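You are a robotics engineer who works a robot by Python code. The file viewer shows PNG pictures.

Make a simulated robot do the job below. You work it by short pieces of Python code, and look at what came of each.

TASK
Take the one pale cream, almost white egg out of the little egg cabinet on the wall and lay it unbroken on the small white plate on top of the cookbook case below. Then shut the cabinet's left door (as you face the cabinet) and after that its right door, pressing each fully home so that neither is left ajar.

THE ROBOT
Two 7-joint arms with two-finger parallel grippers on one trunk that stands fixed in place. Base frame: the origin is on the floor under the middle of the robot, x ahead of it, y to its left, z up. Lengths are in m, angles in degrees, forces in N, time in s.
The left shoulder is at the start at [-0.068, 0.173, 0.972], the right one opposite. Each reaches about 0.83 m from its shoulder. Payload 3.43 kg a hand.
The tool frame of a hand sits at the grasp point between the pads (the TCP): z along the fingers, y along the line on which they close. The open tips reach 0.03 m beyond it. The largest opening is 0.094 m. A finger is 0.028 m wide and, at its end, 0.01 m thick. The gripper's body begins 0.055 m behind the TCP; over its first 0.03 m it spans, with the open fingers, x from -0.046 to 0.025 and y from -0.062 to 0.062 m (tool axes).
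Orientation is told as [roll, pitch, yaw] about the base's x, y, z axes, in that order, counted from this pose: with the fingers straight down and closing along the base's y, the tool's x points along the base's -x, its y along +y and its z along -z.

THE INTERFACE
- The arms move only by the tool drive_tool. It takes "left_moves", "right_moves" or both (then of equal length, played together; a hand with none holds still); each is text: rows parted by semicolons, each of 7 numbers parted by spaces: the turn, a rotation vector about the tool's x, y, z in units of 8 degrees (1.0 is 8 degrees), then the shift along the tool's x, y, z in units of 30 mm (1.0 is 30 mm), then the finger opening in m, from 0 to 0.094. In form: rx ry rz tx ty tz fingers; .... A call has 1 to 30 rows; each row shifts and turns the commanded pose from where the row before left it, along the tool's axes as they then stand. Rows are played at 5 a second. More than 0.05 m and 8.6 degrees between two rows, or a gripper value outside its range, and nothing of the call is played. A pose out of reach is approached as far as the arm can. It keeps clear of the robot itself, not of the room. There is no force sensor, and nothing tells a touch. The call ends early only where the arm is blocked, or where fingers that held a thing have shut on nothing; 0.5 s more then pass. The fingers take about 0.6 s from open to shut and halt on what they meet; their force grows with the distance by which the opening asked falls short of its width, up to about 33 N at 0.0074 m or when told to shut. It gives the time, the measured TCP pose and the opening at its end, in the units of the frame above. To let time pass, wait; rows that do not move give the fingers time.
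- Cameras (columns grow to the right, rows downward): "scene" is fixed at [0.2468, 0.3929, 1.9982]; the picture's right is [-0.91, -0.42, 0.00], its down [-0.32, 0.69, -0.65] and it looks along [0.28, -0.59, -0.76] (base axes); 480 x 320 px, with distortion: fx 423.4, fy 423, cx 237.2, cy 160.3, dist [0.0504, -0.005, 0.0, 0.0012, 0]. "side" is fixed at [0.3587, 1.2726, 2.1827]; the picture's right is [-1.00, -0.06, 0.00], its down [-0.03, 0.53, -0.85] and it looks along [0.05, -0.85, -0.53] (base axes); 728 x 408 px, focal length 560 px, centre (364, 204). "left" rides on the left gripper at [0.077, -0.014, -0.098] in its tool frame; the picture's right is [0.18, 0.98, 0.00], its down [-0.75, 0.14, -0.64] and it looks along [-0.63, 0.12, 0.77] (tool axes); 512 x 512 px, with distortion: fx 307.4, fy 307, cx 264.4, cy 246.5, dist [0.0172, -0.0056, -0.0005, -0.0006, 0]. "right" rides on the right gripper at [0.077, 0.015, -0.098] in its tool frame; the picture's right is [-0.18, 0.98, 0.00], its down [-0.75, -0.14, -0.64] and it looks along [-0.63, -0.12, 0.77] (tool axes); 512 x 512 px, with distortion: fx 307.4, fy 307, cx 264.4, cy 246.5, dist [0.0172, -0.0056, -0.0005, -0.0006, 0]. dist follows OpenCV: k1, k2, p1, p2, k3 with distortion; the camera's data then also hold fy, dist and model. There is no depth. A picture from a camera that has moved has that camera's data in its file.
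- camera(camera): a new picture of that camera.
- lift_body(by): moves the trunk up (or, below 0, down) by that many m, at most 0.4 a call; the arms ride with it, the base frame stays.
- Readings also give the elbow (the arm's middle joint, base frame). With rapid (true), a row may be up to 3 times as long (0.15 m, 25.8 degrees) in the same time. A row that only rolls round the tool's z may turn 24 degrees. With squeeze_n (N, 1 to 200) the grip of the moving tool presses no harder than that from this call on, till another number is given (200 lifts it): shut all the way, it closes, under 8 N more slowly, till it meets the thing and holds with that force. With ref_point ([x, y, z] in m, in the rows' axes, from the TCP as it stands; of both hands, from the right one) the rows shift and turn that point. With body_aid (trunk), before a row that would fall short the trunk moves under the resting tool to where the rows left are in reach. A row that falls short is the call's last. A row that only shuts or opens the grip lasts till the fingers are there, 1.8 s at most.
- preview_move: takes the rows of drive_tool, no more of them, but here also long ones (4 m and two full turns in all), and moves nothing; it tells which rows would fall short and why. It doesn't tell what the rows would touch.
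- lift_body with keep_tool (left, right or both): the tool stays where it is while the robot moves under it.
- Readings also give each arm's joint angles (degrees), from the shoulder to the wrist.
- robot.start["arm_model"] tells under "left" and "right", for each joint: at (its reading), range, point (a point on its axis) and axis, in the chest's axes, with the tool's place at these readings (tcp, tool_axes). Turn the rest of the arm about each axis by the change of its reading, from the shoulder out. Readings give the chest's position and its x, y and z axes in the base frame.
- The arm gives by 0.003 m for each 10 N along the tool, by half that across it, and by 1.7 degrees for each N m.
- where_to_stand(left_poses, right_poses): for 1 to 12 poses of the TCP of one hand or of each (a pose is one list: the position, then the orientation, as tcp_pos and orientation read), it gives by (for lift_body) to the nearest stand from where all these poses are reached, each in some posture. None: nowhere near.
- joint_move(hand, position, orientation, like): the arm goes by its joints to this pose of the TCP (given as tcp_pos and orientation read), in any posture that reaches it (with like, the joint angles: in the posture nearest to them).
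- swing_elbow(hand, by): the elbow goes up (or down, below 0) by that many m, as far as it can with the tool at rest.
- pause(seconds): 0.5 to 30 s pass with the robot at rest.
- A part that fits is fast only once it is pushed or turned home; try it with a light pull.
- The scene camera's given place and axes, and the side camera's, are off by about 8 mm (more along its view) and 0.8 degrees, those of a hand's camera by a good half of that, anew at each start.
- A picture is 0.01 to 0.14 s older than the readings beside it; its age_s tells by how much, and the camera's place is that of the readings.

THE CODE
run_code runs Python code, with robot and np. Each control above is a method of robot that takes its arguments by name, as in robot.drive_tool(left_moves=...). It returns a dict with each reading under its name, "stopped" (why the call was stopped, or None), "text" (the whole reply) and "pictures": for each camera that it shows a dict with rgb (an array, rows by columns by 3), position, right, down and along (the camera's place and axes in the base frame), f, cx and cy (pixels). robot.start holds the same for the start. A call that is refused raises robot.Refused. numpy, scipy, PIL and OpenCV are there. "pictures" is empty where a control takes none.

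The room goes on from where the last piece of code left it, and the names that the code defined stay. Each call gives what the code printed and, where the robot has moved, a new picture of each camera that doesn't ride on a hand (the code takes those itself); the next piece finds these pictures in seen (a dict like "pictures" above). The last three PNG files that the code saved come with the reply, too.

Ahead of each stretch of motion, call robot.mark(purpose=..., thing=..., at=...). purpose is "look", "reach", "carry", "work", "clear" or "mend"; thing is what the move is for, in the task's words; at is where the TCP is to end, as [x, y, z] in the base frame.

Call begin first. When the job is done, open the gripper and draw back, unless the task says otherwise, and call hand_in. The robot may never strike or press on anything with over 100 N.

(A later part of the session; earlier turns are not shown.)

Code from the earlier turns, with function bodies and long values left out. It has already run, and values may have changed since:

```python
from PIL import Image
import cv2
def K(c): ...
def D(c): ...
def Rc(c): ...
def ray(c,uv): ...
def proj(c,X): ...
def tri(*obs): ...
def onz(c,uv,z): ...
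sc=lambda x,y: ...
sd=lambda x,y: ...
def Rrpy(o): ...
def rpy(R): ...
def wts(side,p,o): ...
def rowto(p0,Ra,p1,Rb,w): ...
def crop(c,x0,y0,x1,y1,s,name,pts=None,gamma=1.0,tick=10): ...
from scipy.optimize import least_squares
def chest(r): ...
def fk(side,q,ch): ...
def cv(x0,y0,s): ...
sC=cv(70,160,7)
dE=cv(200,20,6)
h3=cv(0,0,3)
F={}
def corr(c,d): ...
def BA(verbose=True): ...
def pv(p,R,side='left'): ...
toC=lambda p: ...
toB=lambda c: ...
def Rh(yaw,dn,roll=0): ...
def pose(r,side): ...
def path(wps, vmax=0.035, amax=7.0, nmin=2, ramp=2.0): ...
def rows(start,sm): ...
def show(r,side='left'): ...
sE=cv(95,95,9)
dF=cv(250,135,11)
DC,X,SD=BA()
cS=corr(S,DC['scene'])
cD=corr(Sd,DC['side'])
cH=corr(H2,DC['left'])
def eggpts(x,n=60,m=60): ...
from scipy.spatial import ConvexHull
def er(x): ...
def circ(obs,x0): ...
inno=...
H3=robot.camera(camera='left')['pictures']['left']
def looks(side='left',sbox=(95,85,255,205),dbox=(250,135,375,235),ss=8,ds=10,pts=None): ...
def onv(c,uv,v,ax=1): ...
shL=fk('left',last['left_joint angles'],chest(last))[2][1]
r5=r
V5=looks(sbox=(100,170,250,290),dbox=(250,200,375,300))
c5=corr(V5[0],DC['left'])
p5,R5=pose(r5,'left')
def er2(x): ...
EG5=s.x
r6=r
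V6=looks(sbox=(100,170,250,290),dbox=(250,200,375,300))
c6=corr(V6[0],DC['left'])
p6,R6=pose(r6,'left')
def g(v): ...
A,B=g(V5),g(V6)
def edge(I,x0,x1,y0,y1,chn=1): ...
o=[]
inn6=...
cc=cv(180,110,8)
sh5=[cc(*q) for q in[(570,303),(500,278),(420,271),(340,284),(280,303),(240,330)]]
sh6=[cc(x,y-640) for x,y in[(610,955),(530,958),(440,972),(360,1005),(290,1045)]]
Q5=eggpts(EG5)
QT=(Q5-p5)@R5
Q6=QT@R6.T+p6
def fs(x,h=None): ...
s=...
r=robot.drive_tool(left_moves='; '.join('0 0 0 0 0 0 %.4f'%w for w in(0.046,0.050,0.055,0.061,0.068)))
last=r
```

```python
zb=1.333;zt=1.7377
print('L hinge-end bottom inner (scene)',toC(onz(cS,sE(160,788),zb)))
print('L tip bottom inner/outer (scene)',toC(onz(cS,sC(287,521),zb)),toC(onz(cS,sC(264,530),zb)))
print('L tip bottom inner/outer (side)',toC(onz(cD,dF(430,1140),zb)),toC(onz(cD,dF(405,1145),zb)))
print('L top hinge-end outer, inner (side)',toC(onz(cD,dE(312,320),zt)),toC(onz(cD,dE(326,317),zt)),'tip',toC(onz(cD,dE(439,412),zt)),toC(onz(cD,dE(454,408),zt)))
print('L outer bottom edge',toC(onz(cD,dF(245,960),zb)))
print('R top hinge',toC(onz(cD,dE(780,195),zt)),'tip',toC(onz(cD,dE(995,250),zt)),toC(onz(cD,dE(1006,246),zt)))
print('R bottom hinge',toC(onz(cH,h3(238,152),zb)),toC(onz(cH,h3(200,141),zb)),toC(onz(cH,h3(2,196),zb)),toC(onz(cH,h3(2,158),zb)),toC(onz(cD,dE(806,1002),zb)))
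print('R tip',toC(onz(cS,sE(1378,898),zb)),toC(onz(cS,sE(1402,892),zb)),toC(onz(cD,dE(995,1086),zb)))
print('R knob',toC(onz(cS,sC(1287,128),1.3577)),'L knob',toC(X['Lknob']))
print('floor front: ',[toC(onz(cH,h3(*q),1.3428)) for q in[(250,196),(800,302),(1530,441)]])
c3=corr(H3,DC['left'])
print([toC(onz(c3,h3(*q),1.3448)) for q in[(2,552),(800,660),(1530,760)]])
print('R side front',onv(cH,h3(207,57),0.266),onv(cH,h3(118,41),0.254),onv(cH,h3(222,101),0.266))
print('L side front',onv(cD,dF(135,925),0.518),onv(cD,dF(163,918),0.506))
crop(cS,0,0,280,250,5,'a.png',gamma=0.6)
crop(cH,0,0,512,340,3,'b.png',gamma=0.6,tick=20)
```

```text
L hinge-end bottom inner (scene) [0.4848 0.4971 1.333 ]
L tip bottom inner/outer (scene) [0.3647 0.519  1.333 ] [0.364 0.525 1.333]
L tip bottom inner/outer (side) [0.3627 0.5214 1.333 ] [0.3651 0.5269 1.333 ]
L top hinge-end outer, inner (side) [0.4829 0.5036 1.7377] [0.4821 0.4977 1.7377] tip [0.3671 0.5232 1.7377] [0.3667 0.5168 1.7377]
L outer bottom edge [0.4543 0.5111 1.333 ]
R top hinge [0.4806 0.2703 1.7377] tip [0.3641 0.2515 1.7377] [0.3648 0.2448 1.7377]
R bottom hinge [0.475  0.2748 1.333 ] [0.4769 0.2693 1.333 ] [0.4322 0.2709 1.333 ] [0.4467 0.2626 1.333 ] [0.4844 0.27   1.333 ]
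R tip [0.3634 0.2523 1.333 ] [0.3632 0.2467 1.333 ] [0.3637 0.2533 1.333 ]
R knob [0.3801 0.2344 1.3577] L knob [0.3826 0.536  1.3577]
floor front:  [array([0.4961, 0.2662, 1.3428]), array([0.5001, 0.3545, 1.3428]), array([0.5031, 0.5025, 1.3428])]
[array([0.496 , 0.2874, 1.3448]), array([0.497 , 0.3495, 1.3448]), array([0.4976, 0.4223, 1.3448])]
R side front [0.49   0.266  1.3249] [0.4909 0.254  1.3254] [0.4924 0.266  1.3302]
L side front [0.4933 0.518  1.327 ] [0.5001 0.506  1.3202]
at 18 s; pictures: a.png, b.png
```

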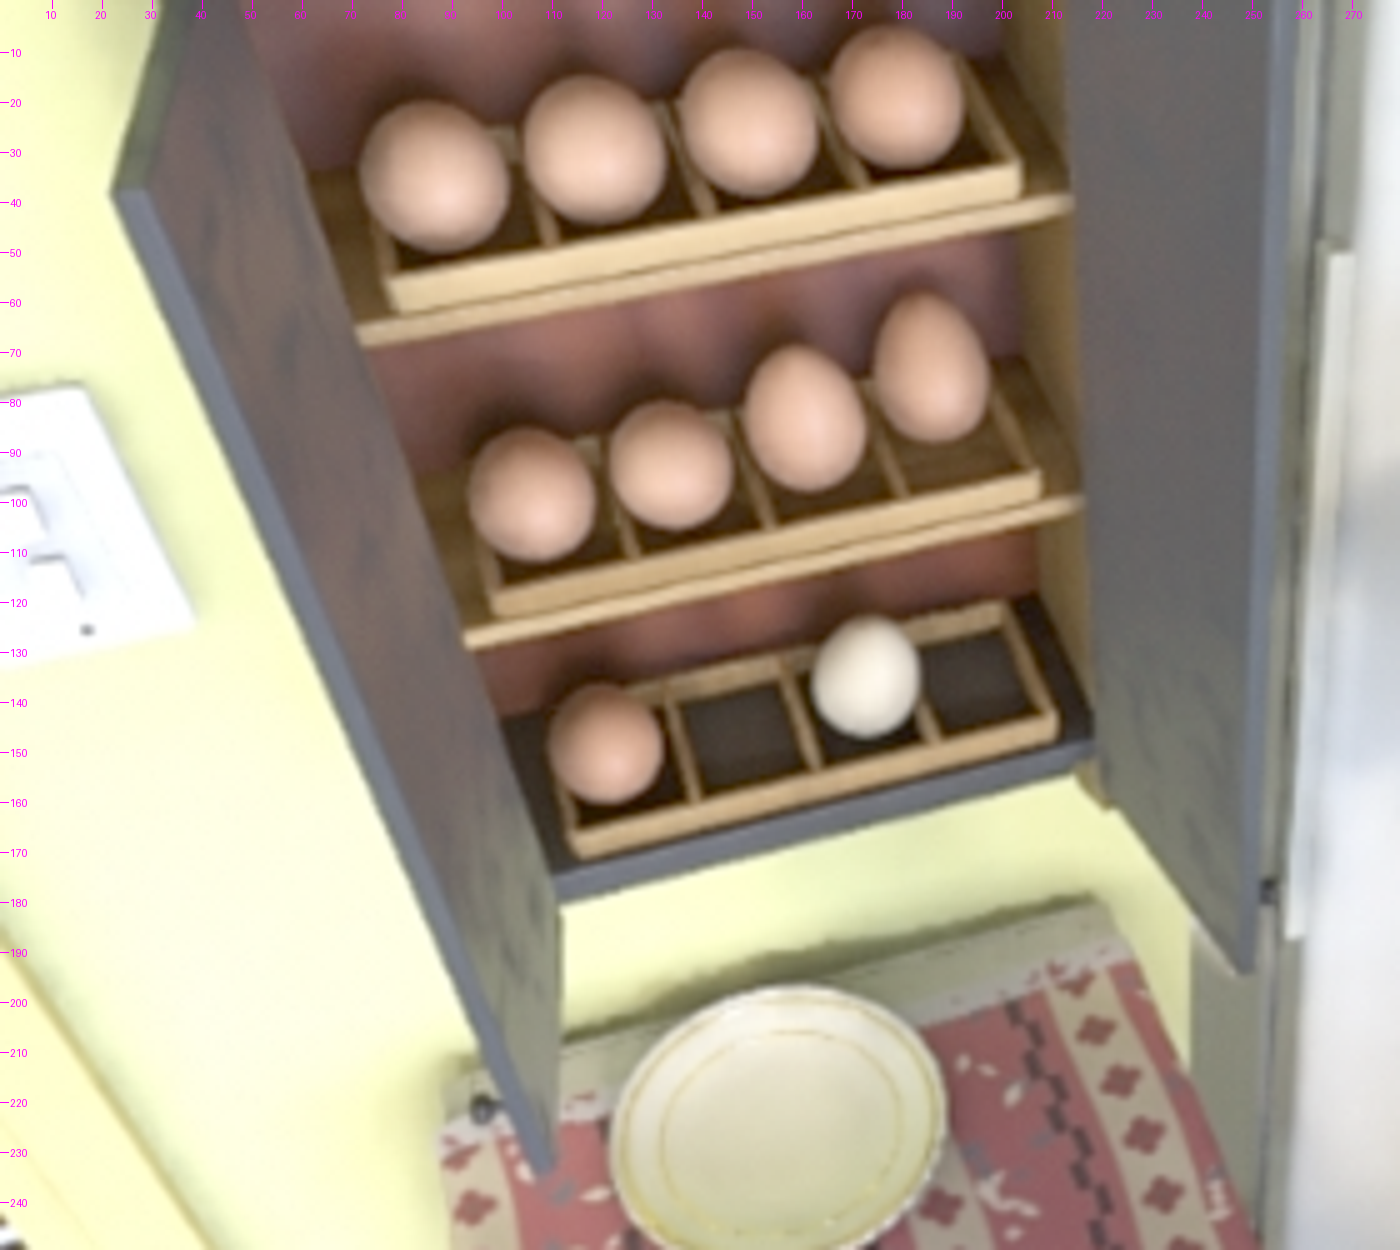

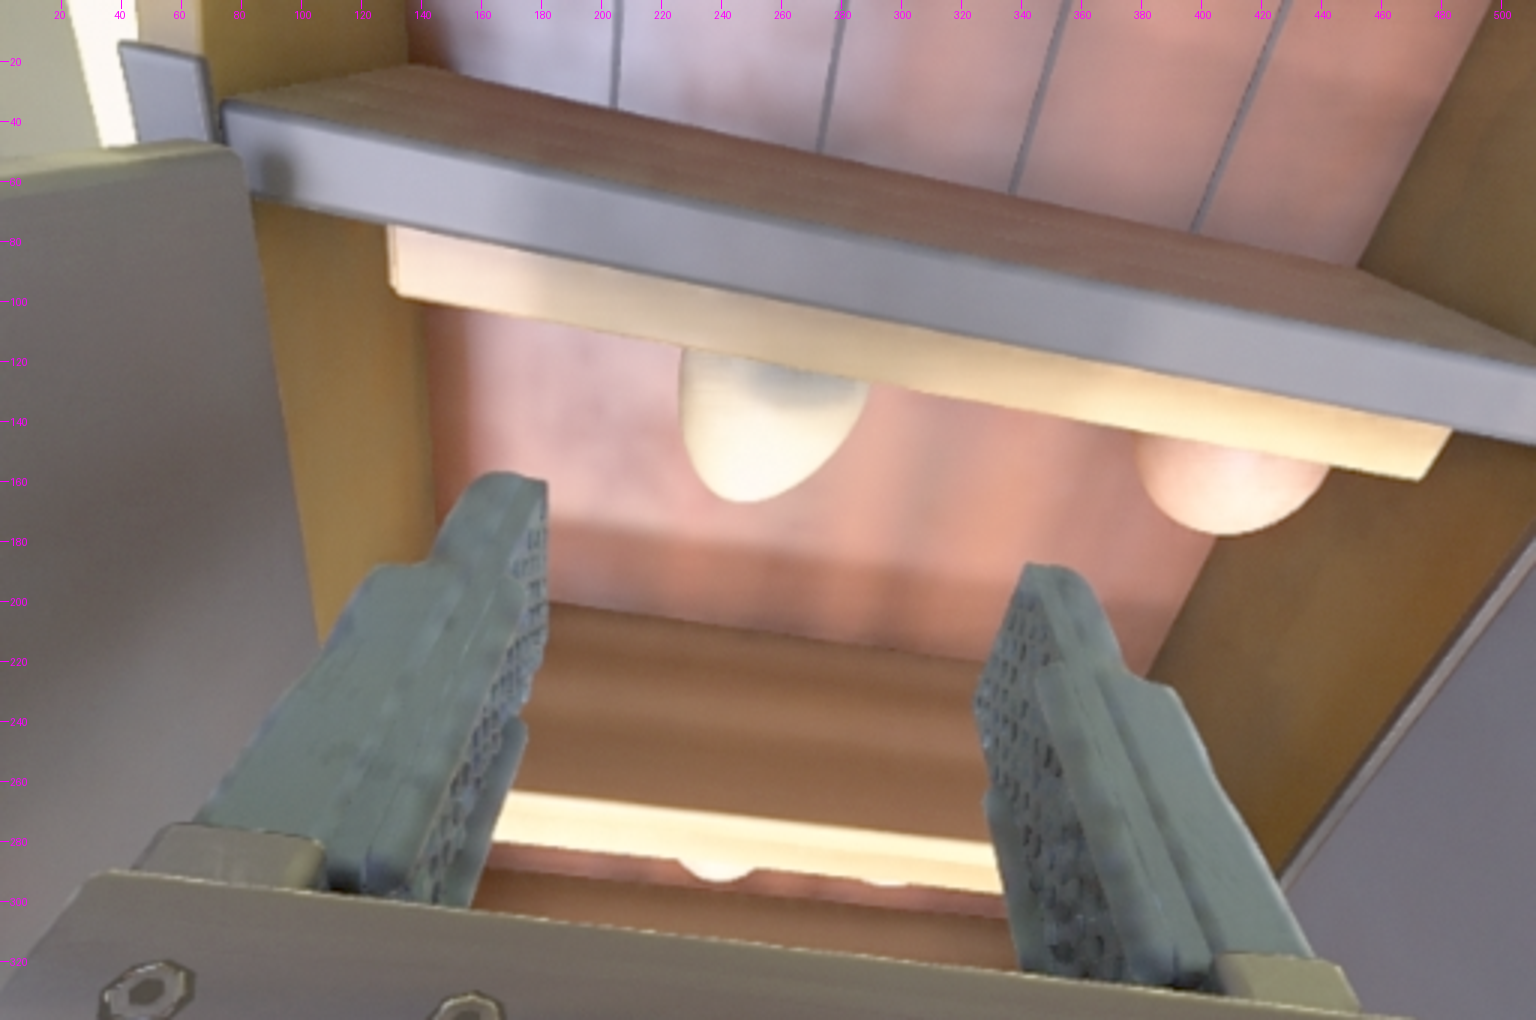

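```python
def box(x,y,z,st_=0.005):
    g=[np.linspace(a,b,max(2,int((b-a)/st_)+1)) for a,b in(x,y,z)];return np.stack(np.meshgrid(*g),-1).reshape(-1,3)
def hand(w,side='left'):
    o=[]
    for s_ in(-1,1):
        o+=[box((-.014,.014),(w/2,w/2+.01),(.01,.03),.003)*[1,s_,1],box((-.015,.015),(w/2,w/2+.018),(-.055,.01),.003)*[1,s_,1]]
    cy=-.018 if side=='left' else .018
    o+=[box((-.046,.027),(-.064,.064),(-.12,-.04),.008),box((-.04,.04),(-.045,.045),(-.245,-.12),.01),box((.06,.108),(cy-.022,cy+.022),(-.14,-.095),.01)]
    return np.vstack(o)
HL=np.array([0.4845,0.5045]);HR=np.array([0.4835,0.2665])
def doordist(Qc,which,phi):
    H,sg=(HL,-1) if which=='L' else (HR,1);a=np.radians(phi)
    d=np.array([-np.sin(a),sg*np.cos(a)]);m=np.array([-np.cos(a),-sg*np.sin(a)])
    L=np.c_[(Qc[:,:2]-H)@d,(Qc[:,:2]-H)@m,Qc[:,2]]
    bd=lambda lo,hi:np.linalg.norm(np.maximum(0,np.maximum(np.array(lo)-L,L-np.array(hi))),axis=1).min()
    return round(bd([0,-.0065,1.333],[.122,0,1.738]),4),round(bd([.097,0,1.351],[.112,.02,1.365]),4)
def tipP(c,R): return toB(c)-0.03*R[:,2]
st=pose(last,'left');ZP=1.396
RL=Rh(-41,-10)
wps=[(st[0],st[1],0.068),(toB([0.449,0.420,1.195]),Rh(-24,45),0.068),(toB([0.385,0.495,1.25]),Rh(-30,22),0.02),(toB([0.352,0.566,1.325]),Rh(-36,-1),0.0),(tipP([0.395,0.560,ZP],RL),RL,0.0)]
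smA=path(wps,vmax=0.03,amax=6.5,ramp=2.5);print(len(smA))
for p,R,w in smA:
    Qc=toC(hand(w)@R.T+p);print(toC(p),round(w,3),doordist(Qc,'L',100),np.linalg.norm(p-0.205*R[:,2]-shL).round(3))
def arc(H,sg,r_,phi): a=np.radians(phi);return [H[0]-r_*np.sin(a),H[1]+sg*r_*np.cos(a),ZP]
RLe=Rh(-44,-5)
lead=(toC(hand(0)@RLe.T)[:,0].max()-0.03*toC(RLe[:,2])[0]);print('lead',lead)
wB=[wps[-1]]+[(tipP(arc(HL,-1,0.089,ph),Rh(y,d_)),Rh(y,d_),0) for ph,y,d_ in[(95,-43,-10),(70,-44,-9),(45,-44,-7),(22,-44,-5.5)]]+[(tipP([0.478-lead,HL[1]-0.089,ZP],RLe),RLe,0)]
smB=path(wB,vmax=0.016,ramp=2);print(len(smB))
for p,R,w in smB:
    Qc=toC(hand(w)@R.T+p);ph=0
    while ph<100 and doordist(Qc,'L',ph+1)[0]>0: ph+=1
    print(toC(p+0.03*R[:,2]),ph,doordist(Qc,'L',ph),doordist(Qc,'R',100),np.linalg.norm(p-0.205*R[:,2]-shL).round(3))
print(robot.preview_move(left_moves=rows(st,smA+smB[1::2]))['text'])
```

```text
15
[0.4719 0.4235 1.1626] 0.068 (np.float64(0.0686), np.float64(0.09)) 0.6
[0.4626 0.4195 1.175 ] 0.068 (np.float64(0.0647), np.float64(0.0828)) 0.595
[0.4492 0.4198 1.1946] 0.068 (np.float64(0.0583), np.float64(0.0726)) 0.589
[0.4347 0.4355 1.2123] 0.055 (np.float64(0.0425), np.float64(0.0572)) 0.581
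[0.4182 0.4544 1.224 ] 0.043 (np.float64(0.0291), np.float64(0.049)) 0.567
[0.4027 0.4727 1.2342] 0.033 (np.float64(0.0282), np.float64(0.0496)) 0.555
[0.3884 0.4906 1.2462] 0.023 (np.float64(0.027), np.float64(0.0484)) 0.547
[0.3757 0.5093 1.2619] 0.016 (np.float64(0.0212), np.float64(0.0423)) 0.546
[0.365  0.5299 1.2776] 0.012 (np.float64(0.0257), np.float64(0.0423)) 0.551
[0.3564 0.5499 1.2952] 0.007 (np.float64(0.0232), np.float64(0.0421)) 0.56
[0.3518 0.5645 1.3175] 0.002 (np.float64(0.0215), np.float64(0.0229)) 0.572
[0.3542 0.5666 1.3452] 0.0 (np.float64(0.0239), np.float64(0.0133)) 0.584
[0.3588 0.5642 1.3686] 0.0 (np.float64(0.0209), np.float64(0.0066)) 0.595
[0.363  0.5605 1.3836] 0.0 (np.float64(0.0169), np.float64(0.0055)) 0.602
[0.3655 0.5581 1.3908] 0.0 (np.float64(0.0143), np.float64(0.0123)) 0.606
lead 0.0013422593443422372
14
[0.3948 0.5547 1.396 ] 100 (np.float64(0.0092), np.float64(0.0122)) (np.float64(0.2365), np.float64(0.243)) 0.602
[0.3947 0.5441 1.396 ] 99 (np.float64(0.001), np.float64(0.0118)) (np.float64(0.2267), np.float64(0.2332)) 0.596
[0.3949 0.5283 1.396 ] 92 (np.float64(0.0003), np.float64(0.0116)) (np.float64(0.212), np.float64(0.2185)) 0.587
[0.3958 0.5126 1.396 ] 84 (np.float64(0.0007), np.float64(0.0112)) (np.float64(0.197), np.float64(0.2036)) 0.578
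[0.3966 0.4969 1.396 ] 76 (np.float64(0.0001), np.float64(0.0113)) (np.float64(0.1821), np.float64(0.1887)) 0.57
[0.3984 0.4813 1.396 ] 68 (np.float64(0.0002), np.float64(0.0115)) (np.float64(0.167), np.float64(0.1738)) 0.562
[0.4043 0.467  1.396 ] 58 (np.float64(0.0011), np.float64(0.0119)) (np.float64(0.1521), np.float64(0.1587)) 0.557
[0.412  0.4536 1.396 ] 49 (np.float64(0.0003), np.float64(0.0123)) (np.float64(0.1376), np.float64(0.1441)) 0.555
[0.4217 0.4415 1.396 ] 39 (np.float64(0.0015), np.float64(0.013)) (np.float64(0.1241), np.float64(0.1306)) 0.555
[0.4338 0.4318 1.396 ] 30 (np.float64(0.0012), np.float64(0.0133)) (np.float64(0.1126), np.float64(0.1191)) 0.558
[0.4472 0.4241 1.396 ] 21 (np.float64(0.0011), np.float64(0.0138)) (np.float64(0.1027), np.float64(0.1098)) 0.563
[0.4614 0.4182 1.396 ] 12 (np.float64(0.0012), np.float64(0.0141)) (np.float64(0.0944), np.float64(0.1036)) 0.569
[0.4715 0.4162 1.396 ] 6 (np.float64(0.0013), np.float64(0.0143)) (np.float64(0.0907), np.float64(0.1015)) 0.575
[0.4767 0.4155 1.396 ] 3 (np.float64(0.0013), np.float64(0.0143)) (np.float64(0.0892), np.float64(0.1008)) 0.578
every row is in reach
at 18 s; pictures: scene, side
```

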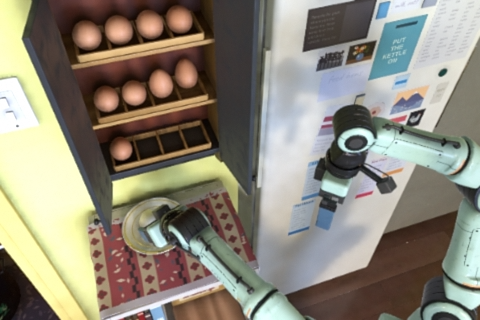

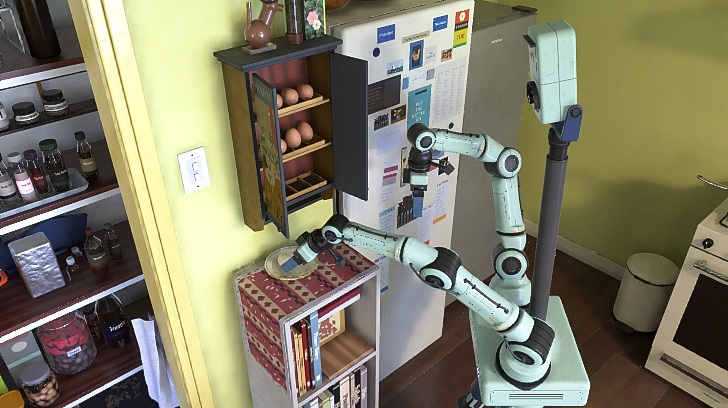

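```python
wps=[(st[0],st[1],0.068),(toB([0.447,0.420,1.195]),Rh(-24,45),0.068),(toB([0.372,0.495,1.247]),Rh(-30,22),0.02),(toB([0.335,0.566,1.335]),Rh(-36,-2),0.0),(tipP([0.395,0.566,ZP],RL),RL,0.0)]
smA=path(wps,vmax=0.03,amax=6.5,ramp=2.5)
cl=np.array([doordist(toC(hand(w)@R.T+p),'L',100) for p,R,w in smA]);print(len(smA),cl.min(0),max(np.linalg.norm(p-0.205*R[:,2]-shL) for p,R,w in smA))
t=robot.preview_move(left_moves=rows(st,smA))['text'];print(t)
assert cl.min()>0.011 and 'every row' in t
robot.mark(purpose="reach",thing="cabinet's left door",at=list(map(float,wps[-1][0])))
r=robot.drive_tool(left_moves=rows(st,smA),squeeze_n=20);last=r;r8=r;show(r);print(toC(wps[-1][0]))
V8=looks(sbox=(30,110,230,290),dbox=(225,150,375,300),ss=6,ds=7)
```

```text
15 [0.0203 0.0087] 0.6099619757567752
every row is in reach
Traceback (most recent call last):
  File "code28", line 6, in <module>
    assert cl.min()>0.011 and 'every row' in t
           ^^^^^^^^^^^^^^^^^^^^^^^^^^^^^^^^^^^
AssertionError
at 18 s; pictures: scene, side
```

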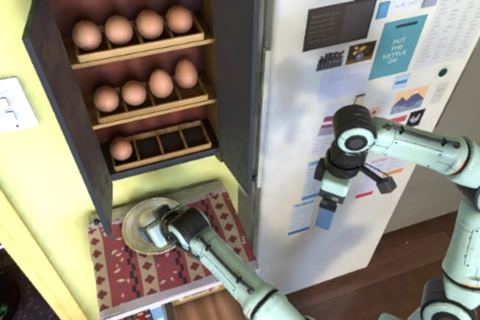

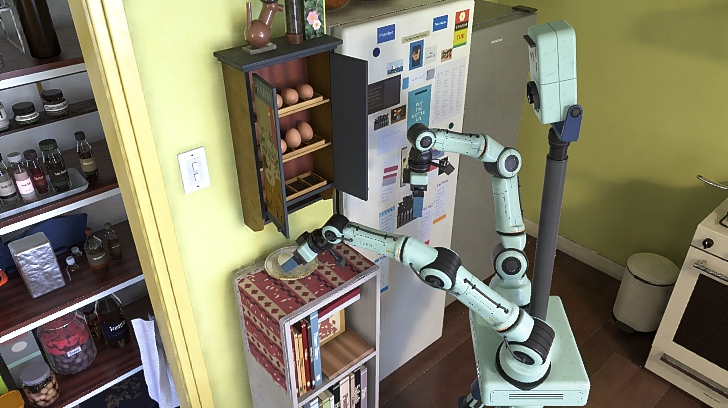

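```python
RL=Rh(-40,-10)
wps=[(st[0],st[1],0.068),(toB([0.447,0.420,1.195]),Rh(-24,45),0.068),(toB([0.368,0.495,1.25]),Rh(-30,22),0.02),(toB([0.333,0.566,1.358]),Rh(-36,-4),0.0),(tipP([0.395,0.568,ZP],RL),RL,0.0)]
smA=path(wps,vmax=0.03,amax=6.5,ramp=2.5)
cl=np.array([doordist(toC(hand(w)@R.T+p),'L',100) for p,R,w in smA]);print(len(smA),cl.min(0),max(np.linalg.norm(p-0.205*R[:,2]-shL) for p,R,w in smA))
t=robot.preview_move(left_moves=rows(st,smA))['text'];print(t)
assert cl.min()>0.011 and 'every row' in t
robot.mark(purpose="reach",thing="cabinet's left door",at=list(map(float,wps[-1][0])))
r=robot.drive_tool(left_moves=rows(st,smA),squeeze_n=20);last=r;r8=r;show(r);print(toC(wps[-1][0]))
V8=looks(sbox=(30,110,230,290),dbox=(225,150,375,300),ss=6,ds=7)
```

```text
15 [0.0163 0.011 ] 0.608638372063091
every row is in reach
Traceback (most recent call last):
  File "code29", line 7, in <module>
    assert cl.min()>0.011 and 'every row' in t
           ^^^^^^^^^^^^^^^^^^^^^^^^^^^^^^^^^^^
AssertionError
at 18 s; pictures: scene, side
```

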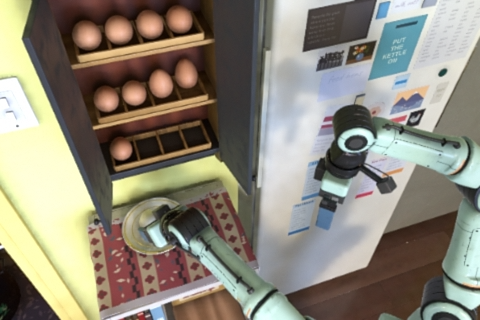

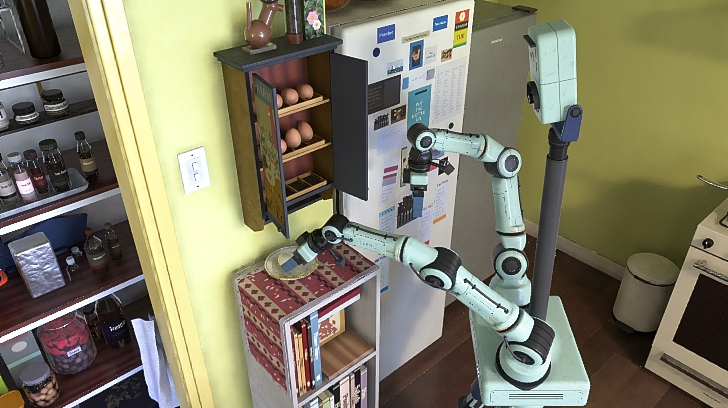

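```python
robot.mark(purpose="reach",thing="cabinet's left door",at=list(map(float,wps[-1][0])))
r=robot.drive_tool(left_moves=rows(st,smA),squeeze_n=20);last=r;r8=r;show(r);print(toC(wps[-1][0]))
V8=looks(sbox=(30,110,230,290),dbox=(225,150,375,300),ss=6,ds=7)
```

```text
stopped None t 21.0 cab [0.3659 0.5689 1.3919] base [0.6602 0.147  1.3919] z [ 0.7539 -0.6342  0.1718] y [ 0.6445  0.7646 -0.0057] w 0.0 q [13.7, 42.3, 46.8, 36.7, 27.8, 33.8, -71.7] elb [-0.0323  0.3578  1.2443] chest [-0.0499, -0.001, 1.0632]
[0.3656 0.5656 1.3908]
at 21 s; pictures: scene, side, a.png, b.png, c.png
```

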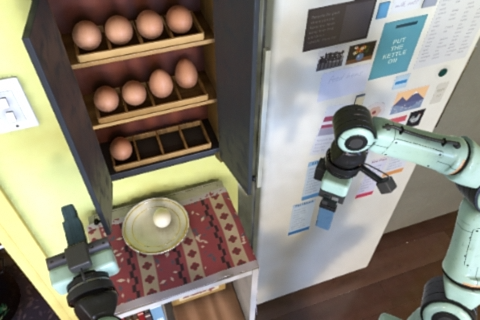

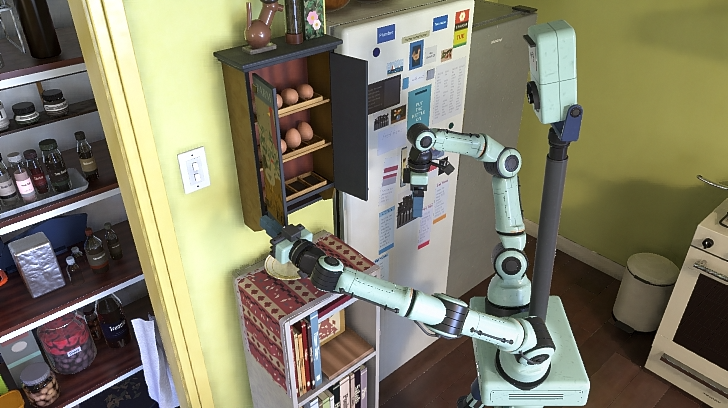

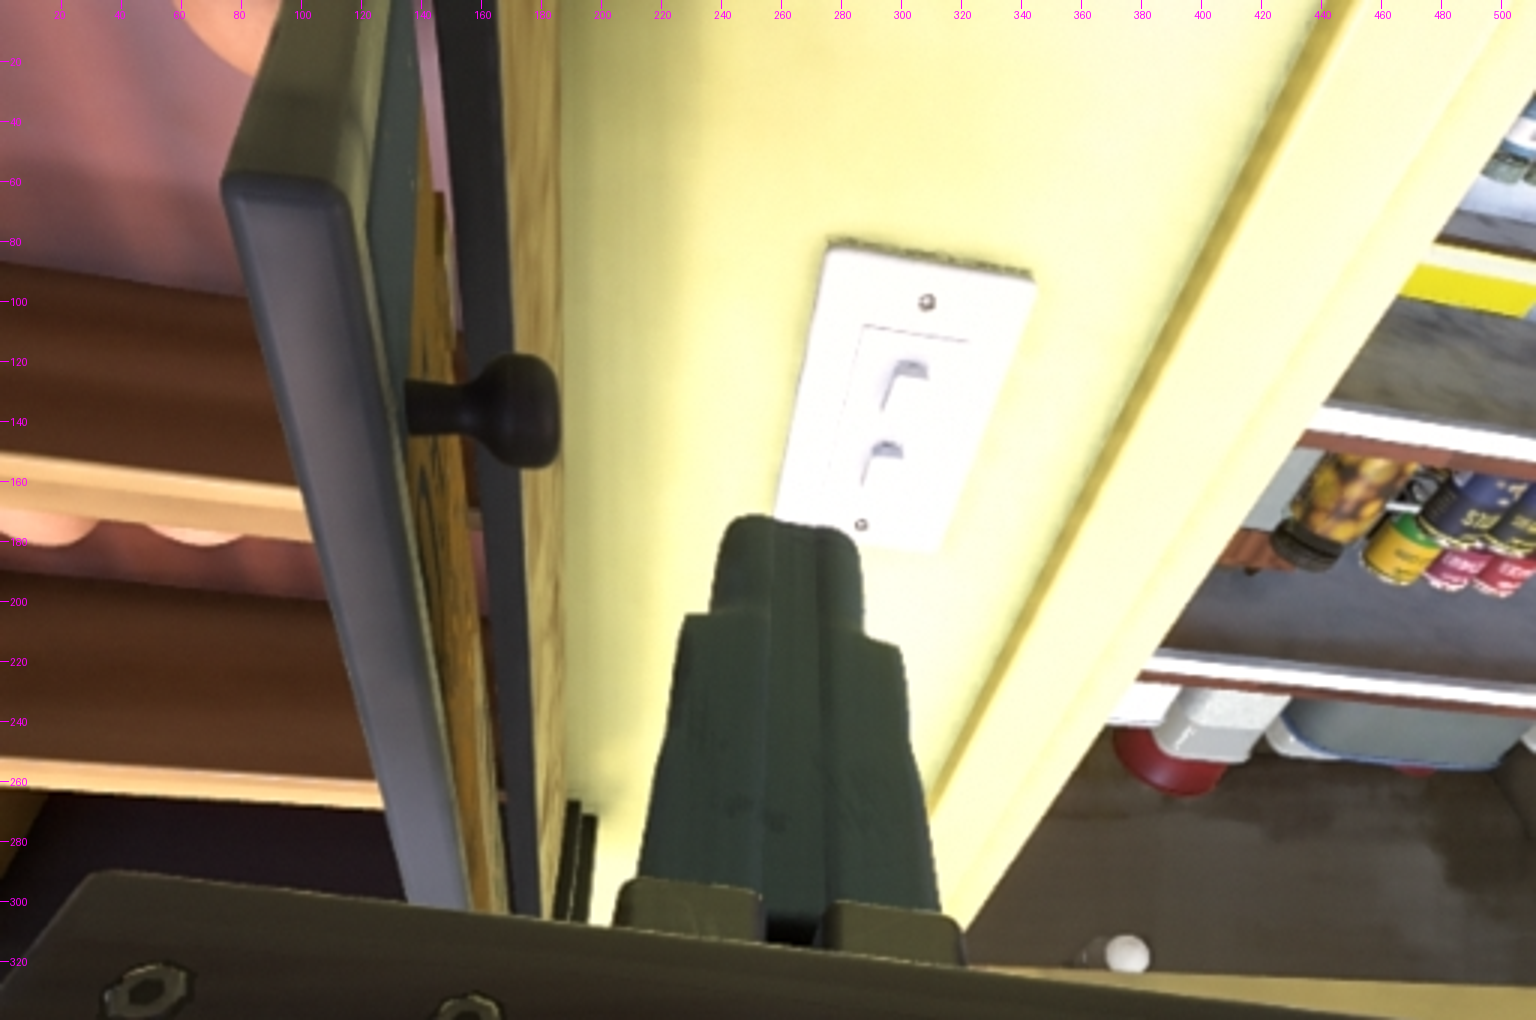

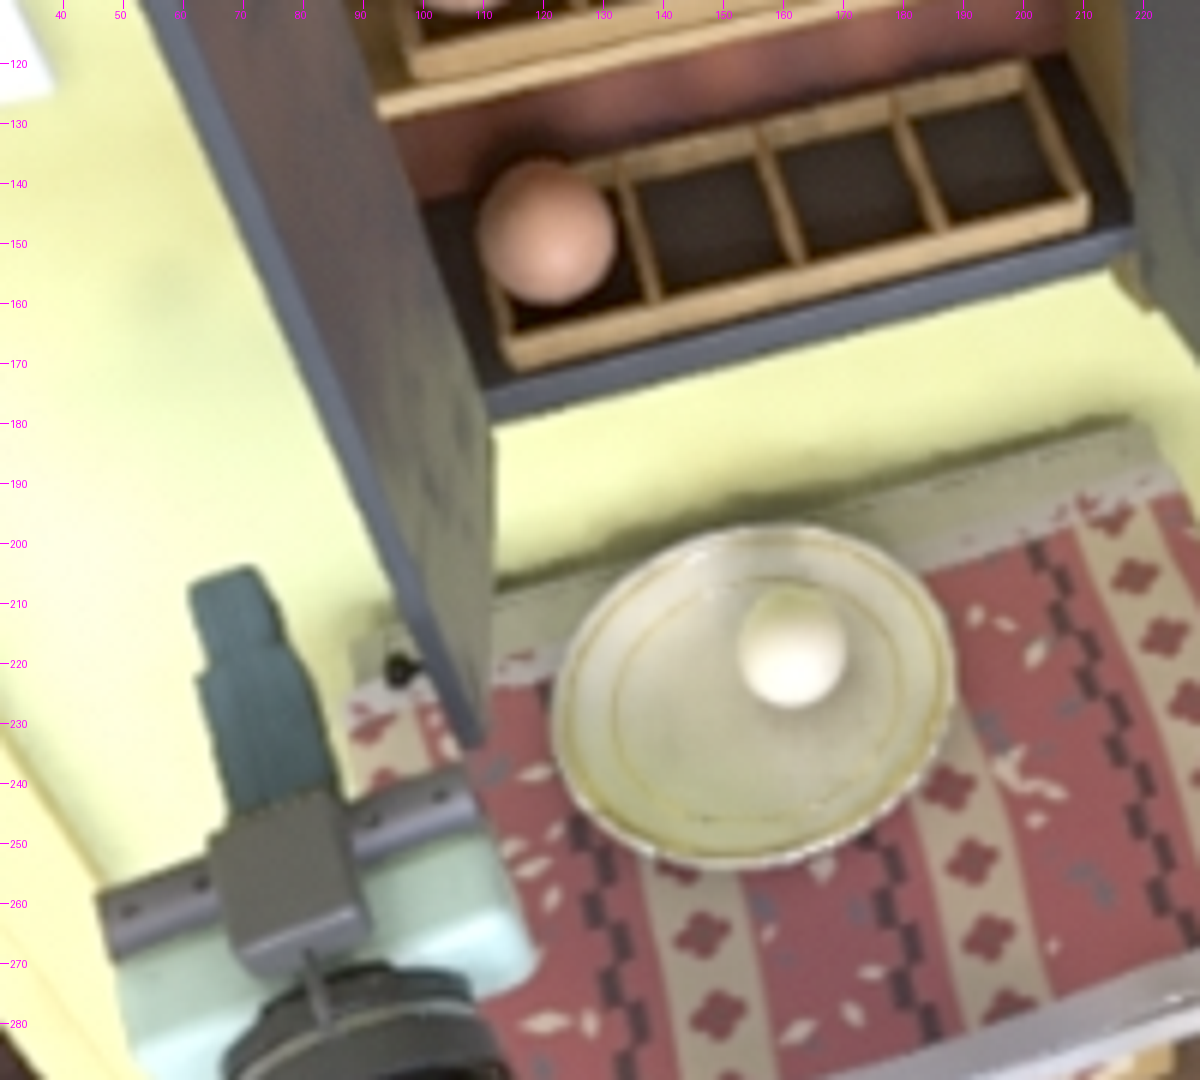

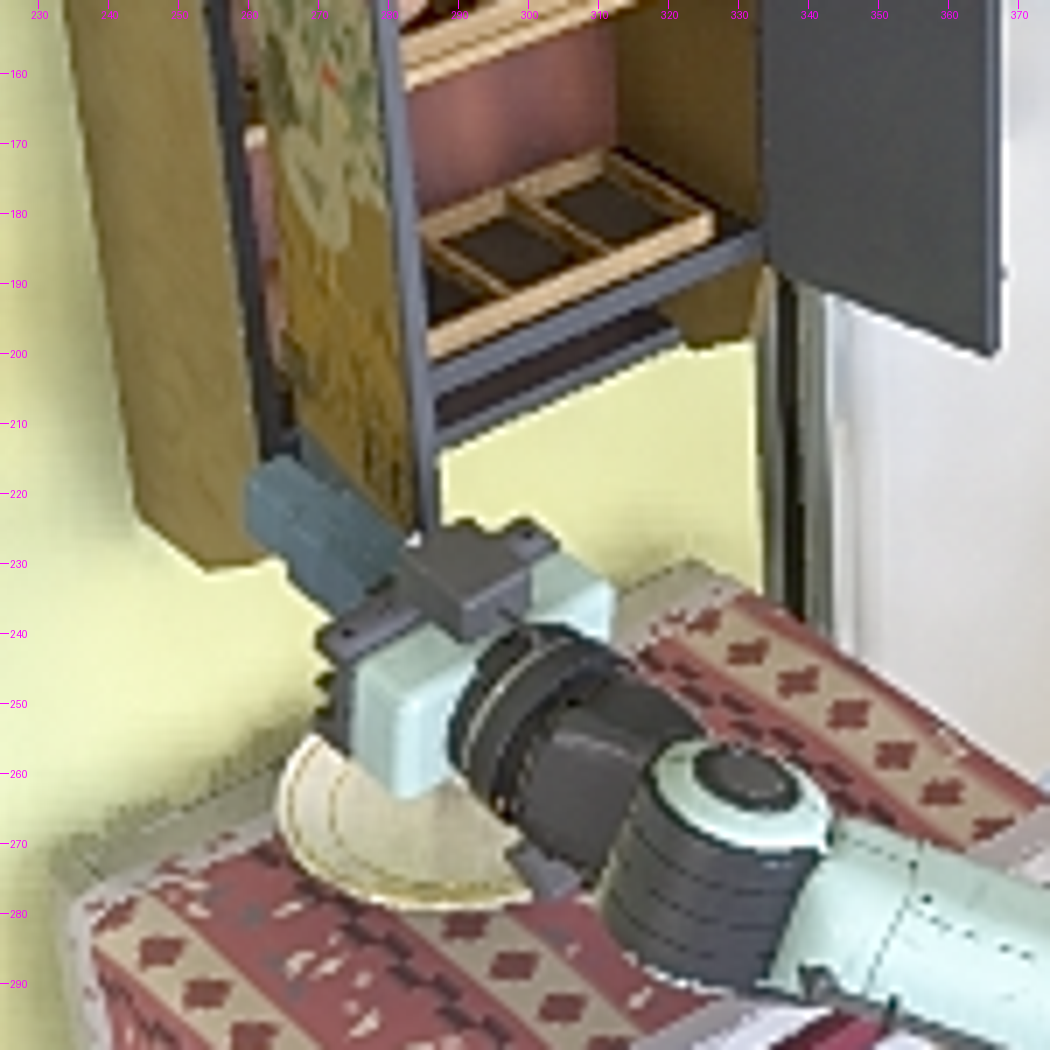

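```python
st=pose(last,'left');f=fk('left',last['left_joint angles'],chest(last));print(toC(f[0]))
c8=corr(V8[0],DC['left']);print('knob',toC(tri((c8,h3(522,410)),(cS,F['Lknob']['scene']),(cD,F['Lknob']['side']))[0]))
st=(st[0]-toB([0,0.0015,0.0005]),st[1])
wB=[(st[0],st[1],0)]+[(tipP(arc(HL,-1,0.089,ph),Rh(y,d_)),Rh(y,d_),0) for ph,y,d_ in[(95,-43,-10),(70,-44,-9),(45,-44,-7),(22,-44,-5.5)]]+[(tipP([0.479-lead,HL[1]-0.089,ZP],RLe),RLe,0)]
smB=path(wB,vmax=0.016,ramp=2)
smB+=[(tipP([u-lead,HL[1]-0.089,ZP],RLe),RLe,0) for u in(0.483,0.4863,0.489,0.4905)]
t=robot.preview_move(left_moves=rows(st,smB))['text'];print(len(smB),t);assert 'every row' in t
robot.mark(purpose="work",thing="cabinet's left door",at=list(map(float,smB[-1][0])))
r=robot.drive_tool(left_moves=rows(st,smB));last=r;r9=r;show(r);print('cmd',toC(smB[-1][0]),'fk',toC(fk('left',r['left_joint angles'],chest(r))[0]))
V9=looks(sbox=(30,0,270,230),dbox=(205,30,385,250),ss=5,ds=6)
```

```text
[0.3658 0.5677 1.3918]
knob [0.3805 0.5361 1.3596]
19 every row is in reach
stopped None t 25.0 cab [0.4488 0.415  1.3924] base [ 0.6109 -0.0207  1.3924] z [ 0.7136 -0.6966  0.0749] y [0.6983 0.7158 0.0037] w 0.0 q [-1.7, 34.9, 36.8, 55.5, 27.0, 17.9, -64.5] elb [-0.0178  0.3075  1.2896] chest [-0.052, 0.002, 1.0639]
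cmd [0.4593 0.4151 1.3934] fk [0.4482 0.414  1.3932]
at 25 s; pictures: scene, side, a.png, b.png, c.png
```

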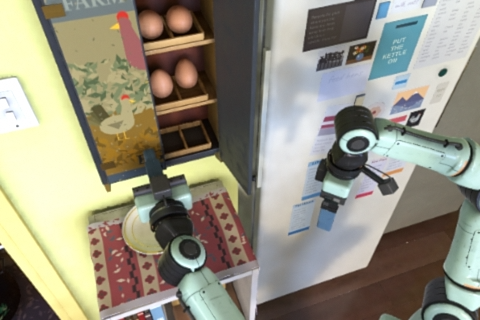

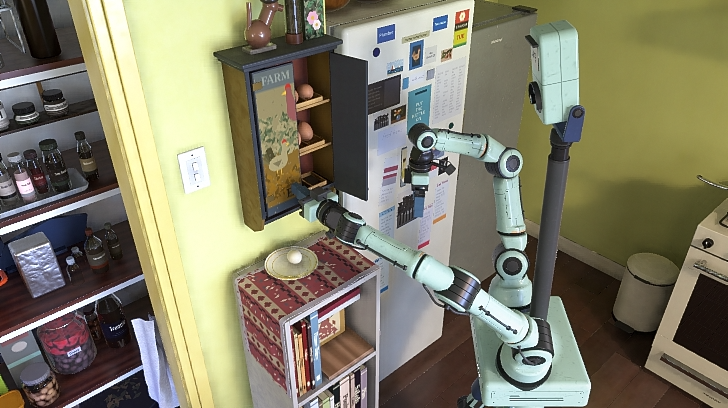

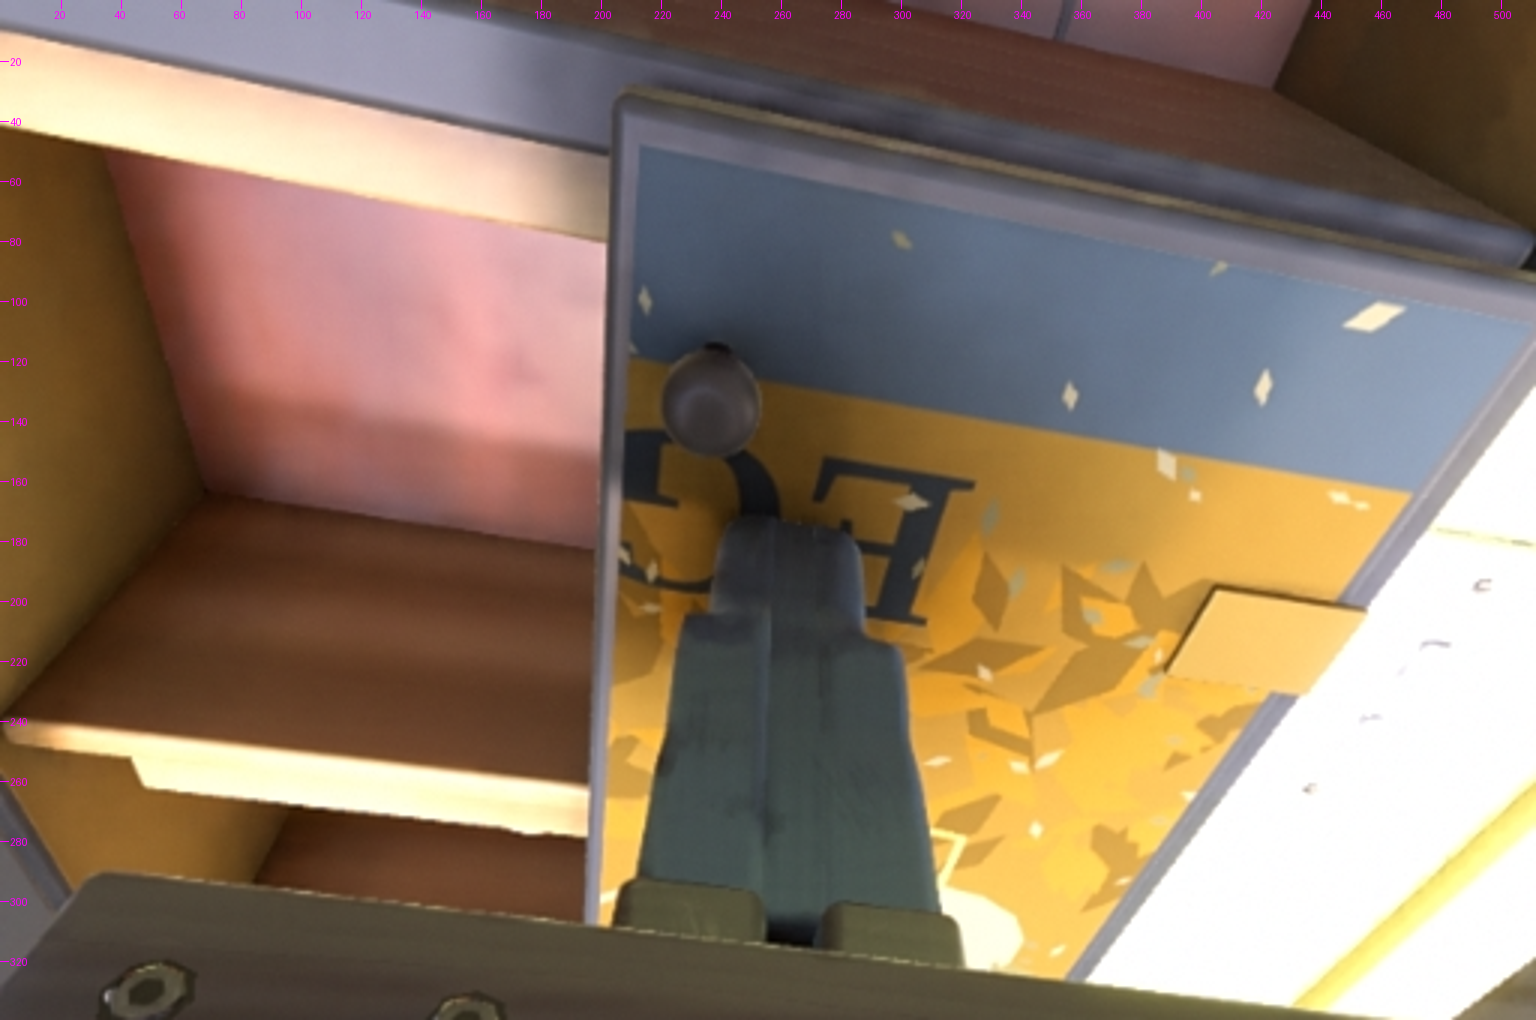

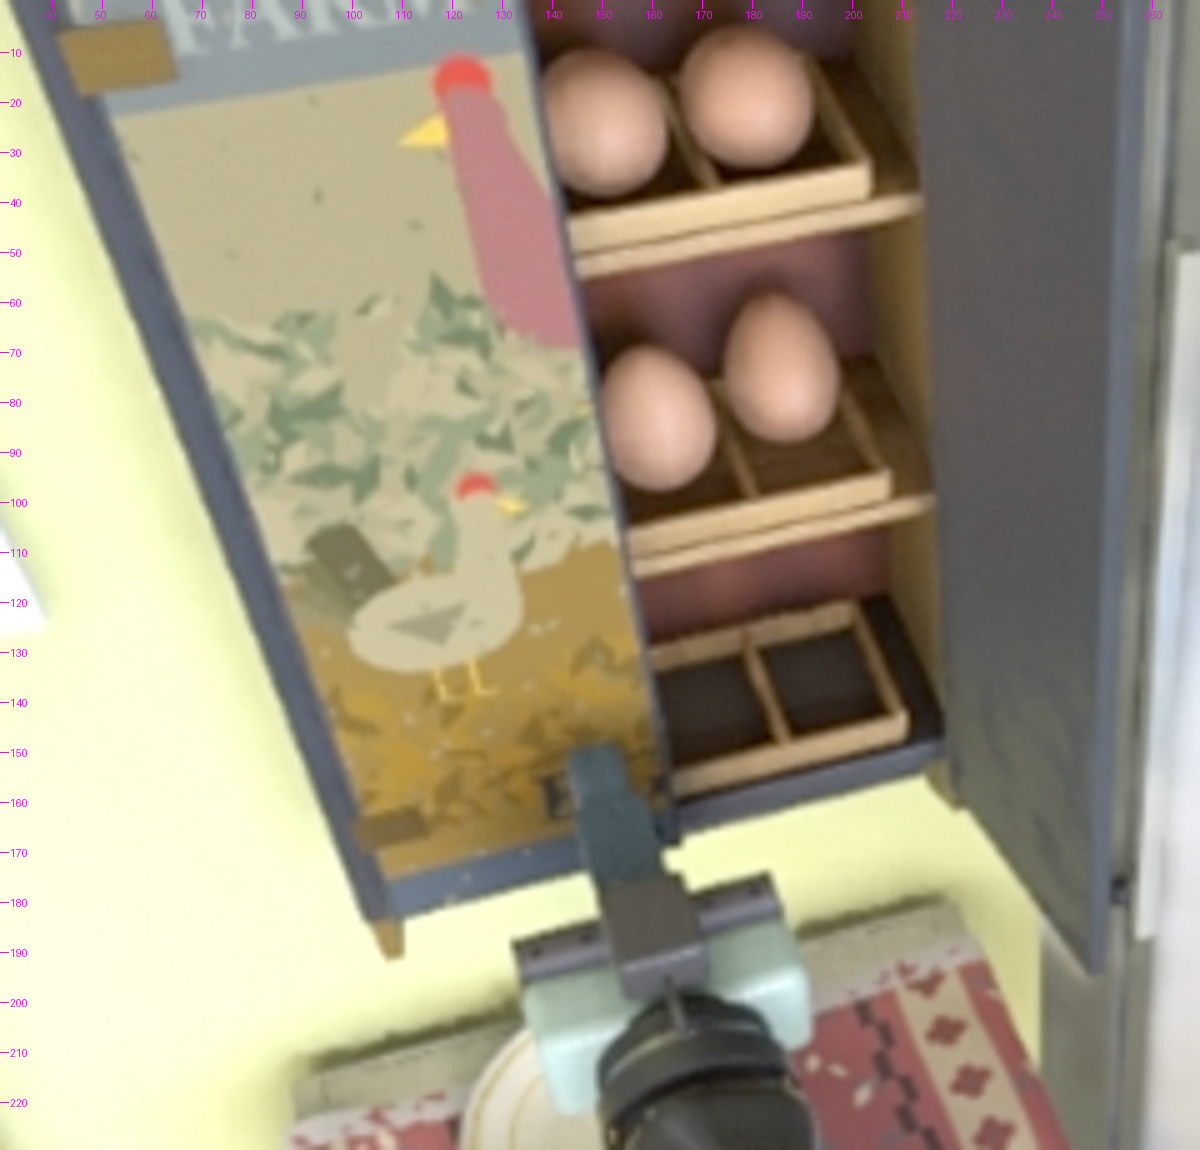

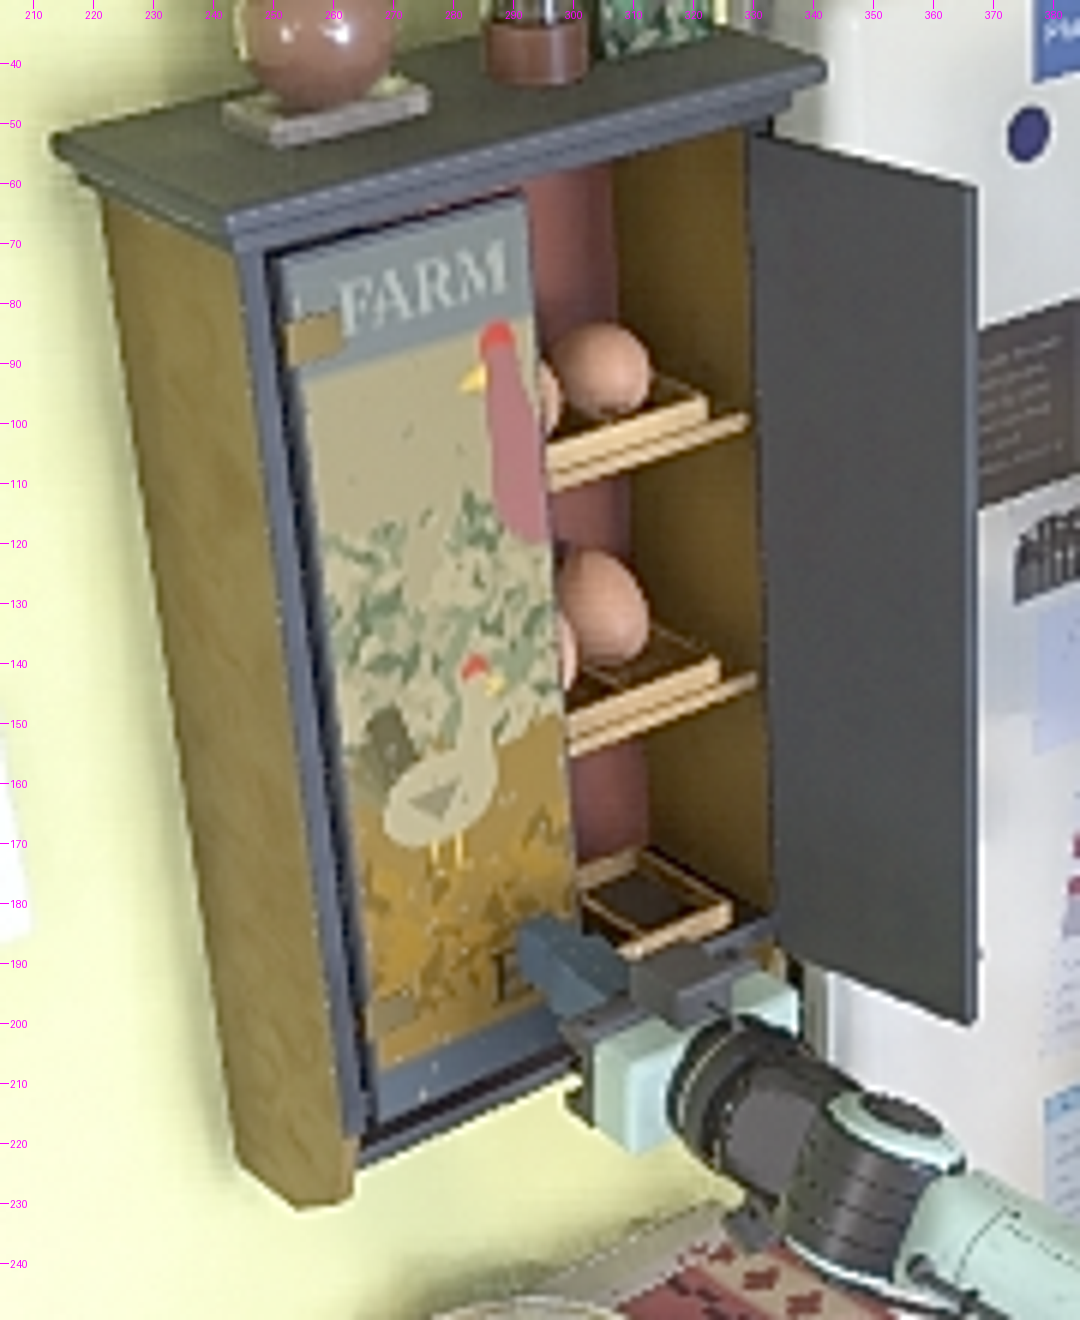

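```python
c9=corr(V9[0],DC['left']);s9=corr(V9[1],DC['scene']);d9=corr(V9[2],DC['side']);dG=cv(205,30,6);sG=cv(30,0,5)
def ang(c,a,b,z):
    A,B=toC(onz(c,a,z)),toC(onz(c,b,z));return A,B,round(np.degrees(np.arctan((A[0]-B[0])/(A[1]-B[1]))),2)
print('door top side',ang(d9,dG(280,259),dG(526,196),zt))
print('crown side',ang(d9,dG(229,217),dG(824,64),1.77))
print('door band hand',ang(c9,h3(1412,493),h3(630,358),1.358))
print('door band0 hand',ang(c9,h3(1528,325),h3(641,145),1.338))
print('tray hand',ang(c9,h3(605,242),h3(2,126),1.356))
print('shelf hand',ang(c9,h3(588,787),h3(15,720),1.472))
print('shelf back hand',ang(c9,h3(594,549),h3(207,489),1.472))
print('door band scene',ang(s9,sG(120,116),sG(524,54),1.685))
print('shelf scene',ang(s9,sG(578,277),sG(920,213),1.6))
for n,a,b in[('hinge plate in-bot',(1216,588),(431,833)),('hinge plate in-top',(1166,672),(421,808)),('speck',(1166,463),(493,852)),('speck2',(1264,386),(452,896)),('corner',(618,97),(684,843)),('E',(973,483),(548,820))]:
    x,e=tri((c9,h3(*a)),(s9,sG(*b)));print(n,toC(x),e)
print(r9['text'])
```

```text
door top side (array([0.4844, 0.5036, 1.7377]), array([0.4805, 0.3884, 1.7377]), np.float64(1.91))
crown side (array([0.4558, 0.5398, 1.77  ]), array([0.4536, 0.2505, 1.77  ]), np.float64(0.44))
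door band hand (array([0.4739, 0.497 , 1.358 ]), array([0.4712, 0.3908, 1.358 ]), np.float64(1.45))
door band0 hand (array([0.4851, 0.5055, 1.338 ]), array([0.4814, 0.3895, 1.338 ]), np.float64(1.85))
tray hand (array([0.5042, 0.3828, 1.356 ]), array([0.501 , 0.3057, 1.356 ]), np.float64(2.35))
shelf hand (array([0.5036, 0.3837, 1.472 ]), array([0.502 , 0.2647, 1.472 ]), np.float64(0.73))
shelf back hand (array([0.5999, 0.3697, 1.472 ]), array([0.5986, 0.2608, 1.472 ]), np.float64(0.66))
door band scene (array([0.4862, 0.4995, 1.685 ]), array([0.4835, 0.3888, 1.685 ]), np.float64(1.4))
shelf scene (array([0.4972, 0.3844, 1.6   ]), array([0.495 , 0.2692, 1.6   ]), np.float64(1.1))
hinge plate in-bot [0.4798 0.4816 1.3808] [0.0008, 0.0008]
hinge plate in-top [0.4787 0.4817 1.3973] [0.0002, 0.0002]
speck [0.4785 0.4625 1.3622] [0.0018, 0.0018]
speck2 [0.4778 0.4766 1.3485] [0.0046, 0.0046]
corner [0.4829 0.3866 1.3342] [0.0001, 0.0001]
E [0.4804 0.4384 1.3708] [0.0011, 0.0011]
clock: 25.0
left_tcp_pos: [0.6109, -0.0207, 1.3924]
left_orientation: [177.2, -85.7, 138.5]
left_width: 0.0
left_joint angles: [-1.7, 34.9, 36.8, 55.5, 27.0, 17.9, -64.5]
left_elbow: [0.2036, 0.2311, 1.2896]
right_tcp_pos: [0.2833, -0.1711, 1.2858]
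right_orientation: [0.0, -0.4, 0.0]
right_width: 0.0941
right_joint angles: [2.9, -0.8, 31.5, 78.3, -20.0, 107.5, 22.6]
right_elbow: [0.0263, -0.2661, 1.366]
left joints allow a turn about the tool's z of: [160.0, -260.0]
trunk travel left (down, up): [-0.335, 0.0]
chest position: [-0.052, 0.002, 1.0639]
chest axes: [[0.9979, -0.0001, -0.065], [0.0, 1.0, -0.0019], [0.065, 0.0019, 0.9979]]
at 25 s; pictures: none, as the robot has not moved
```

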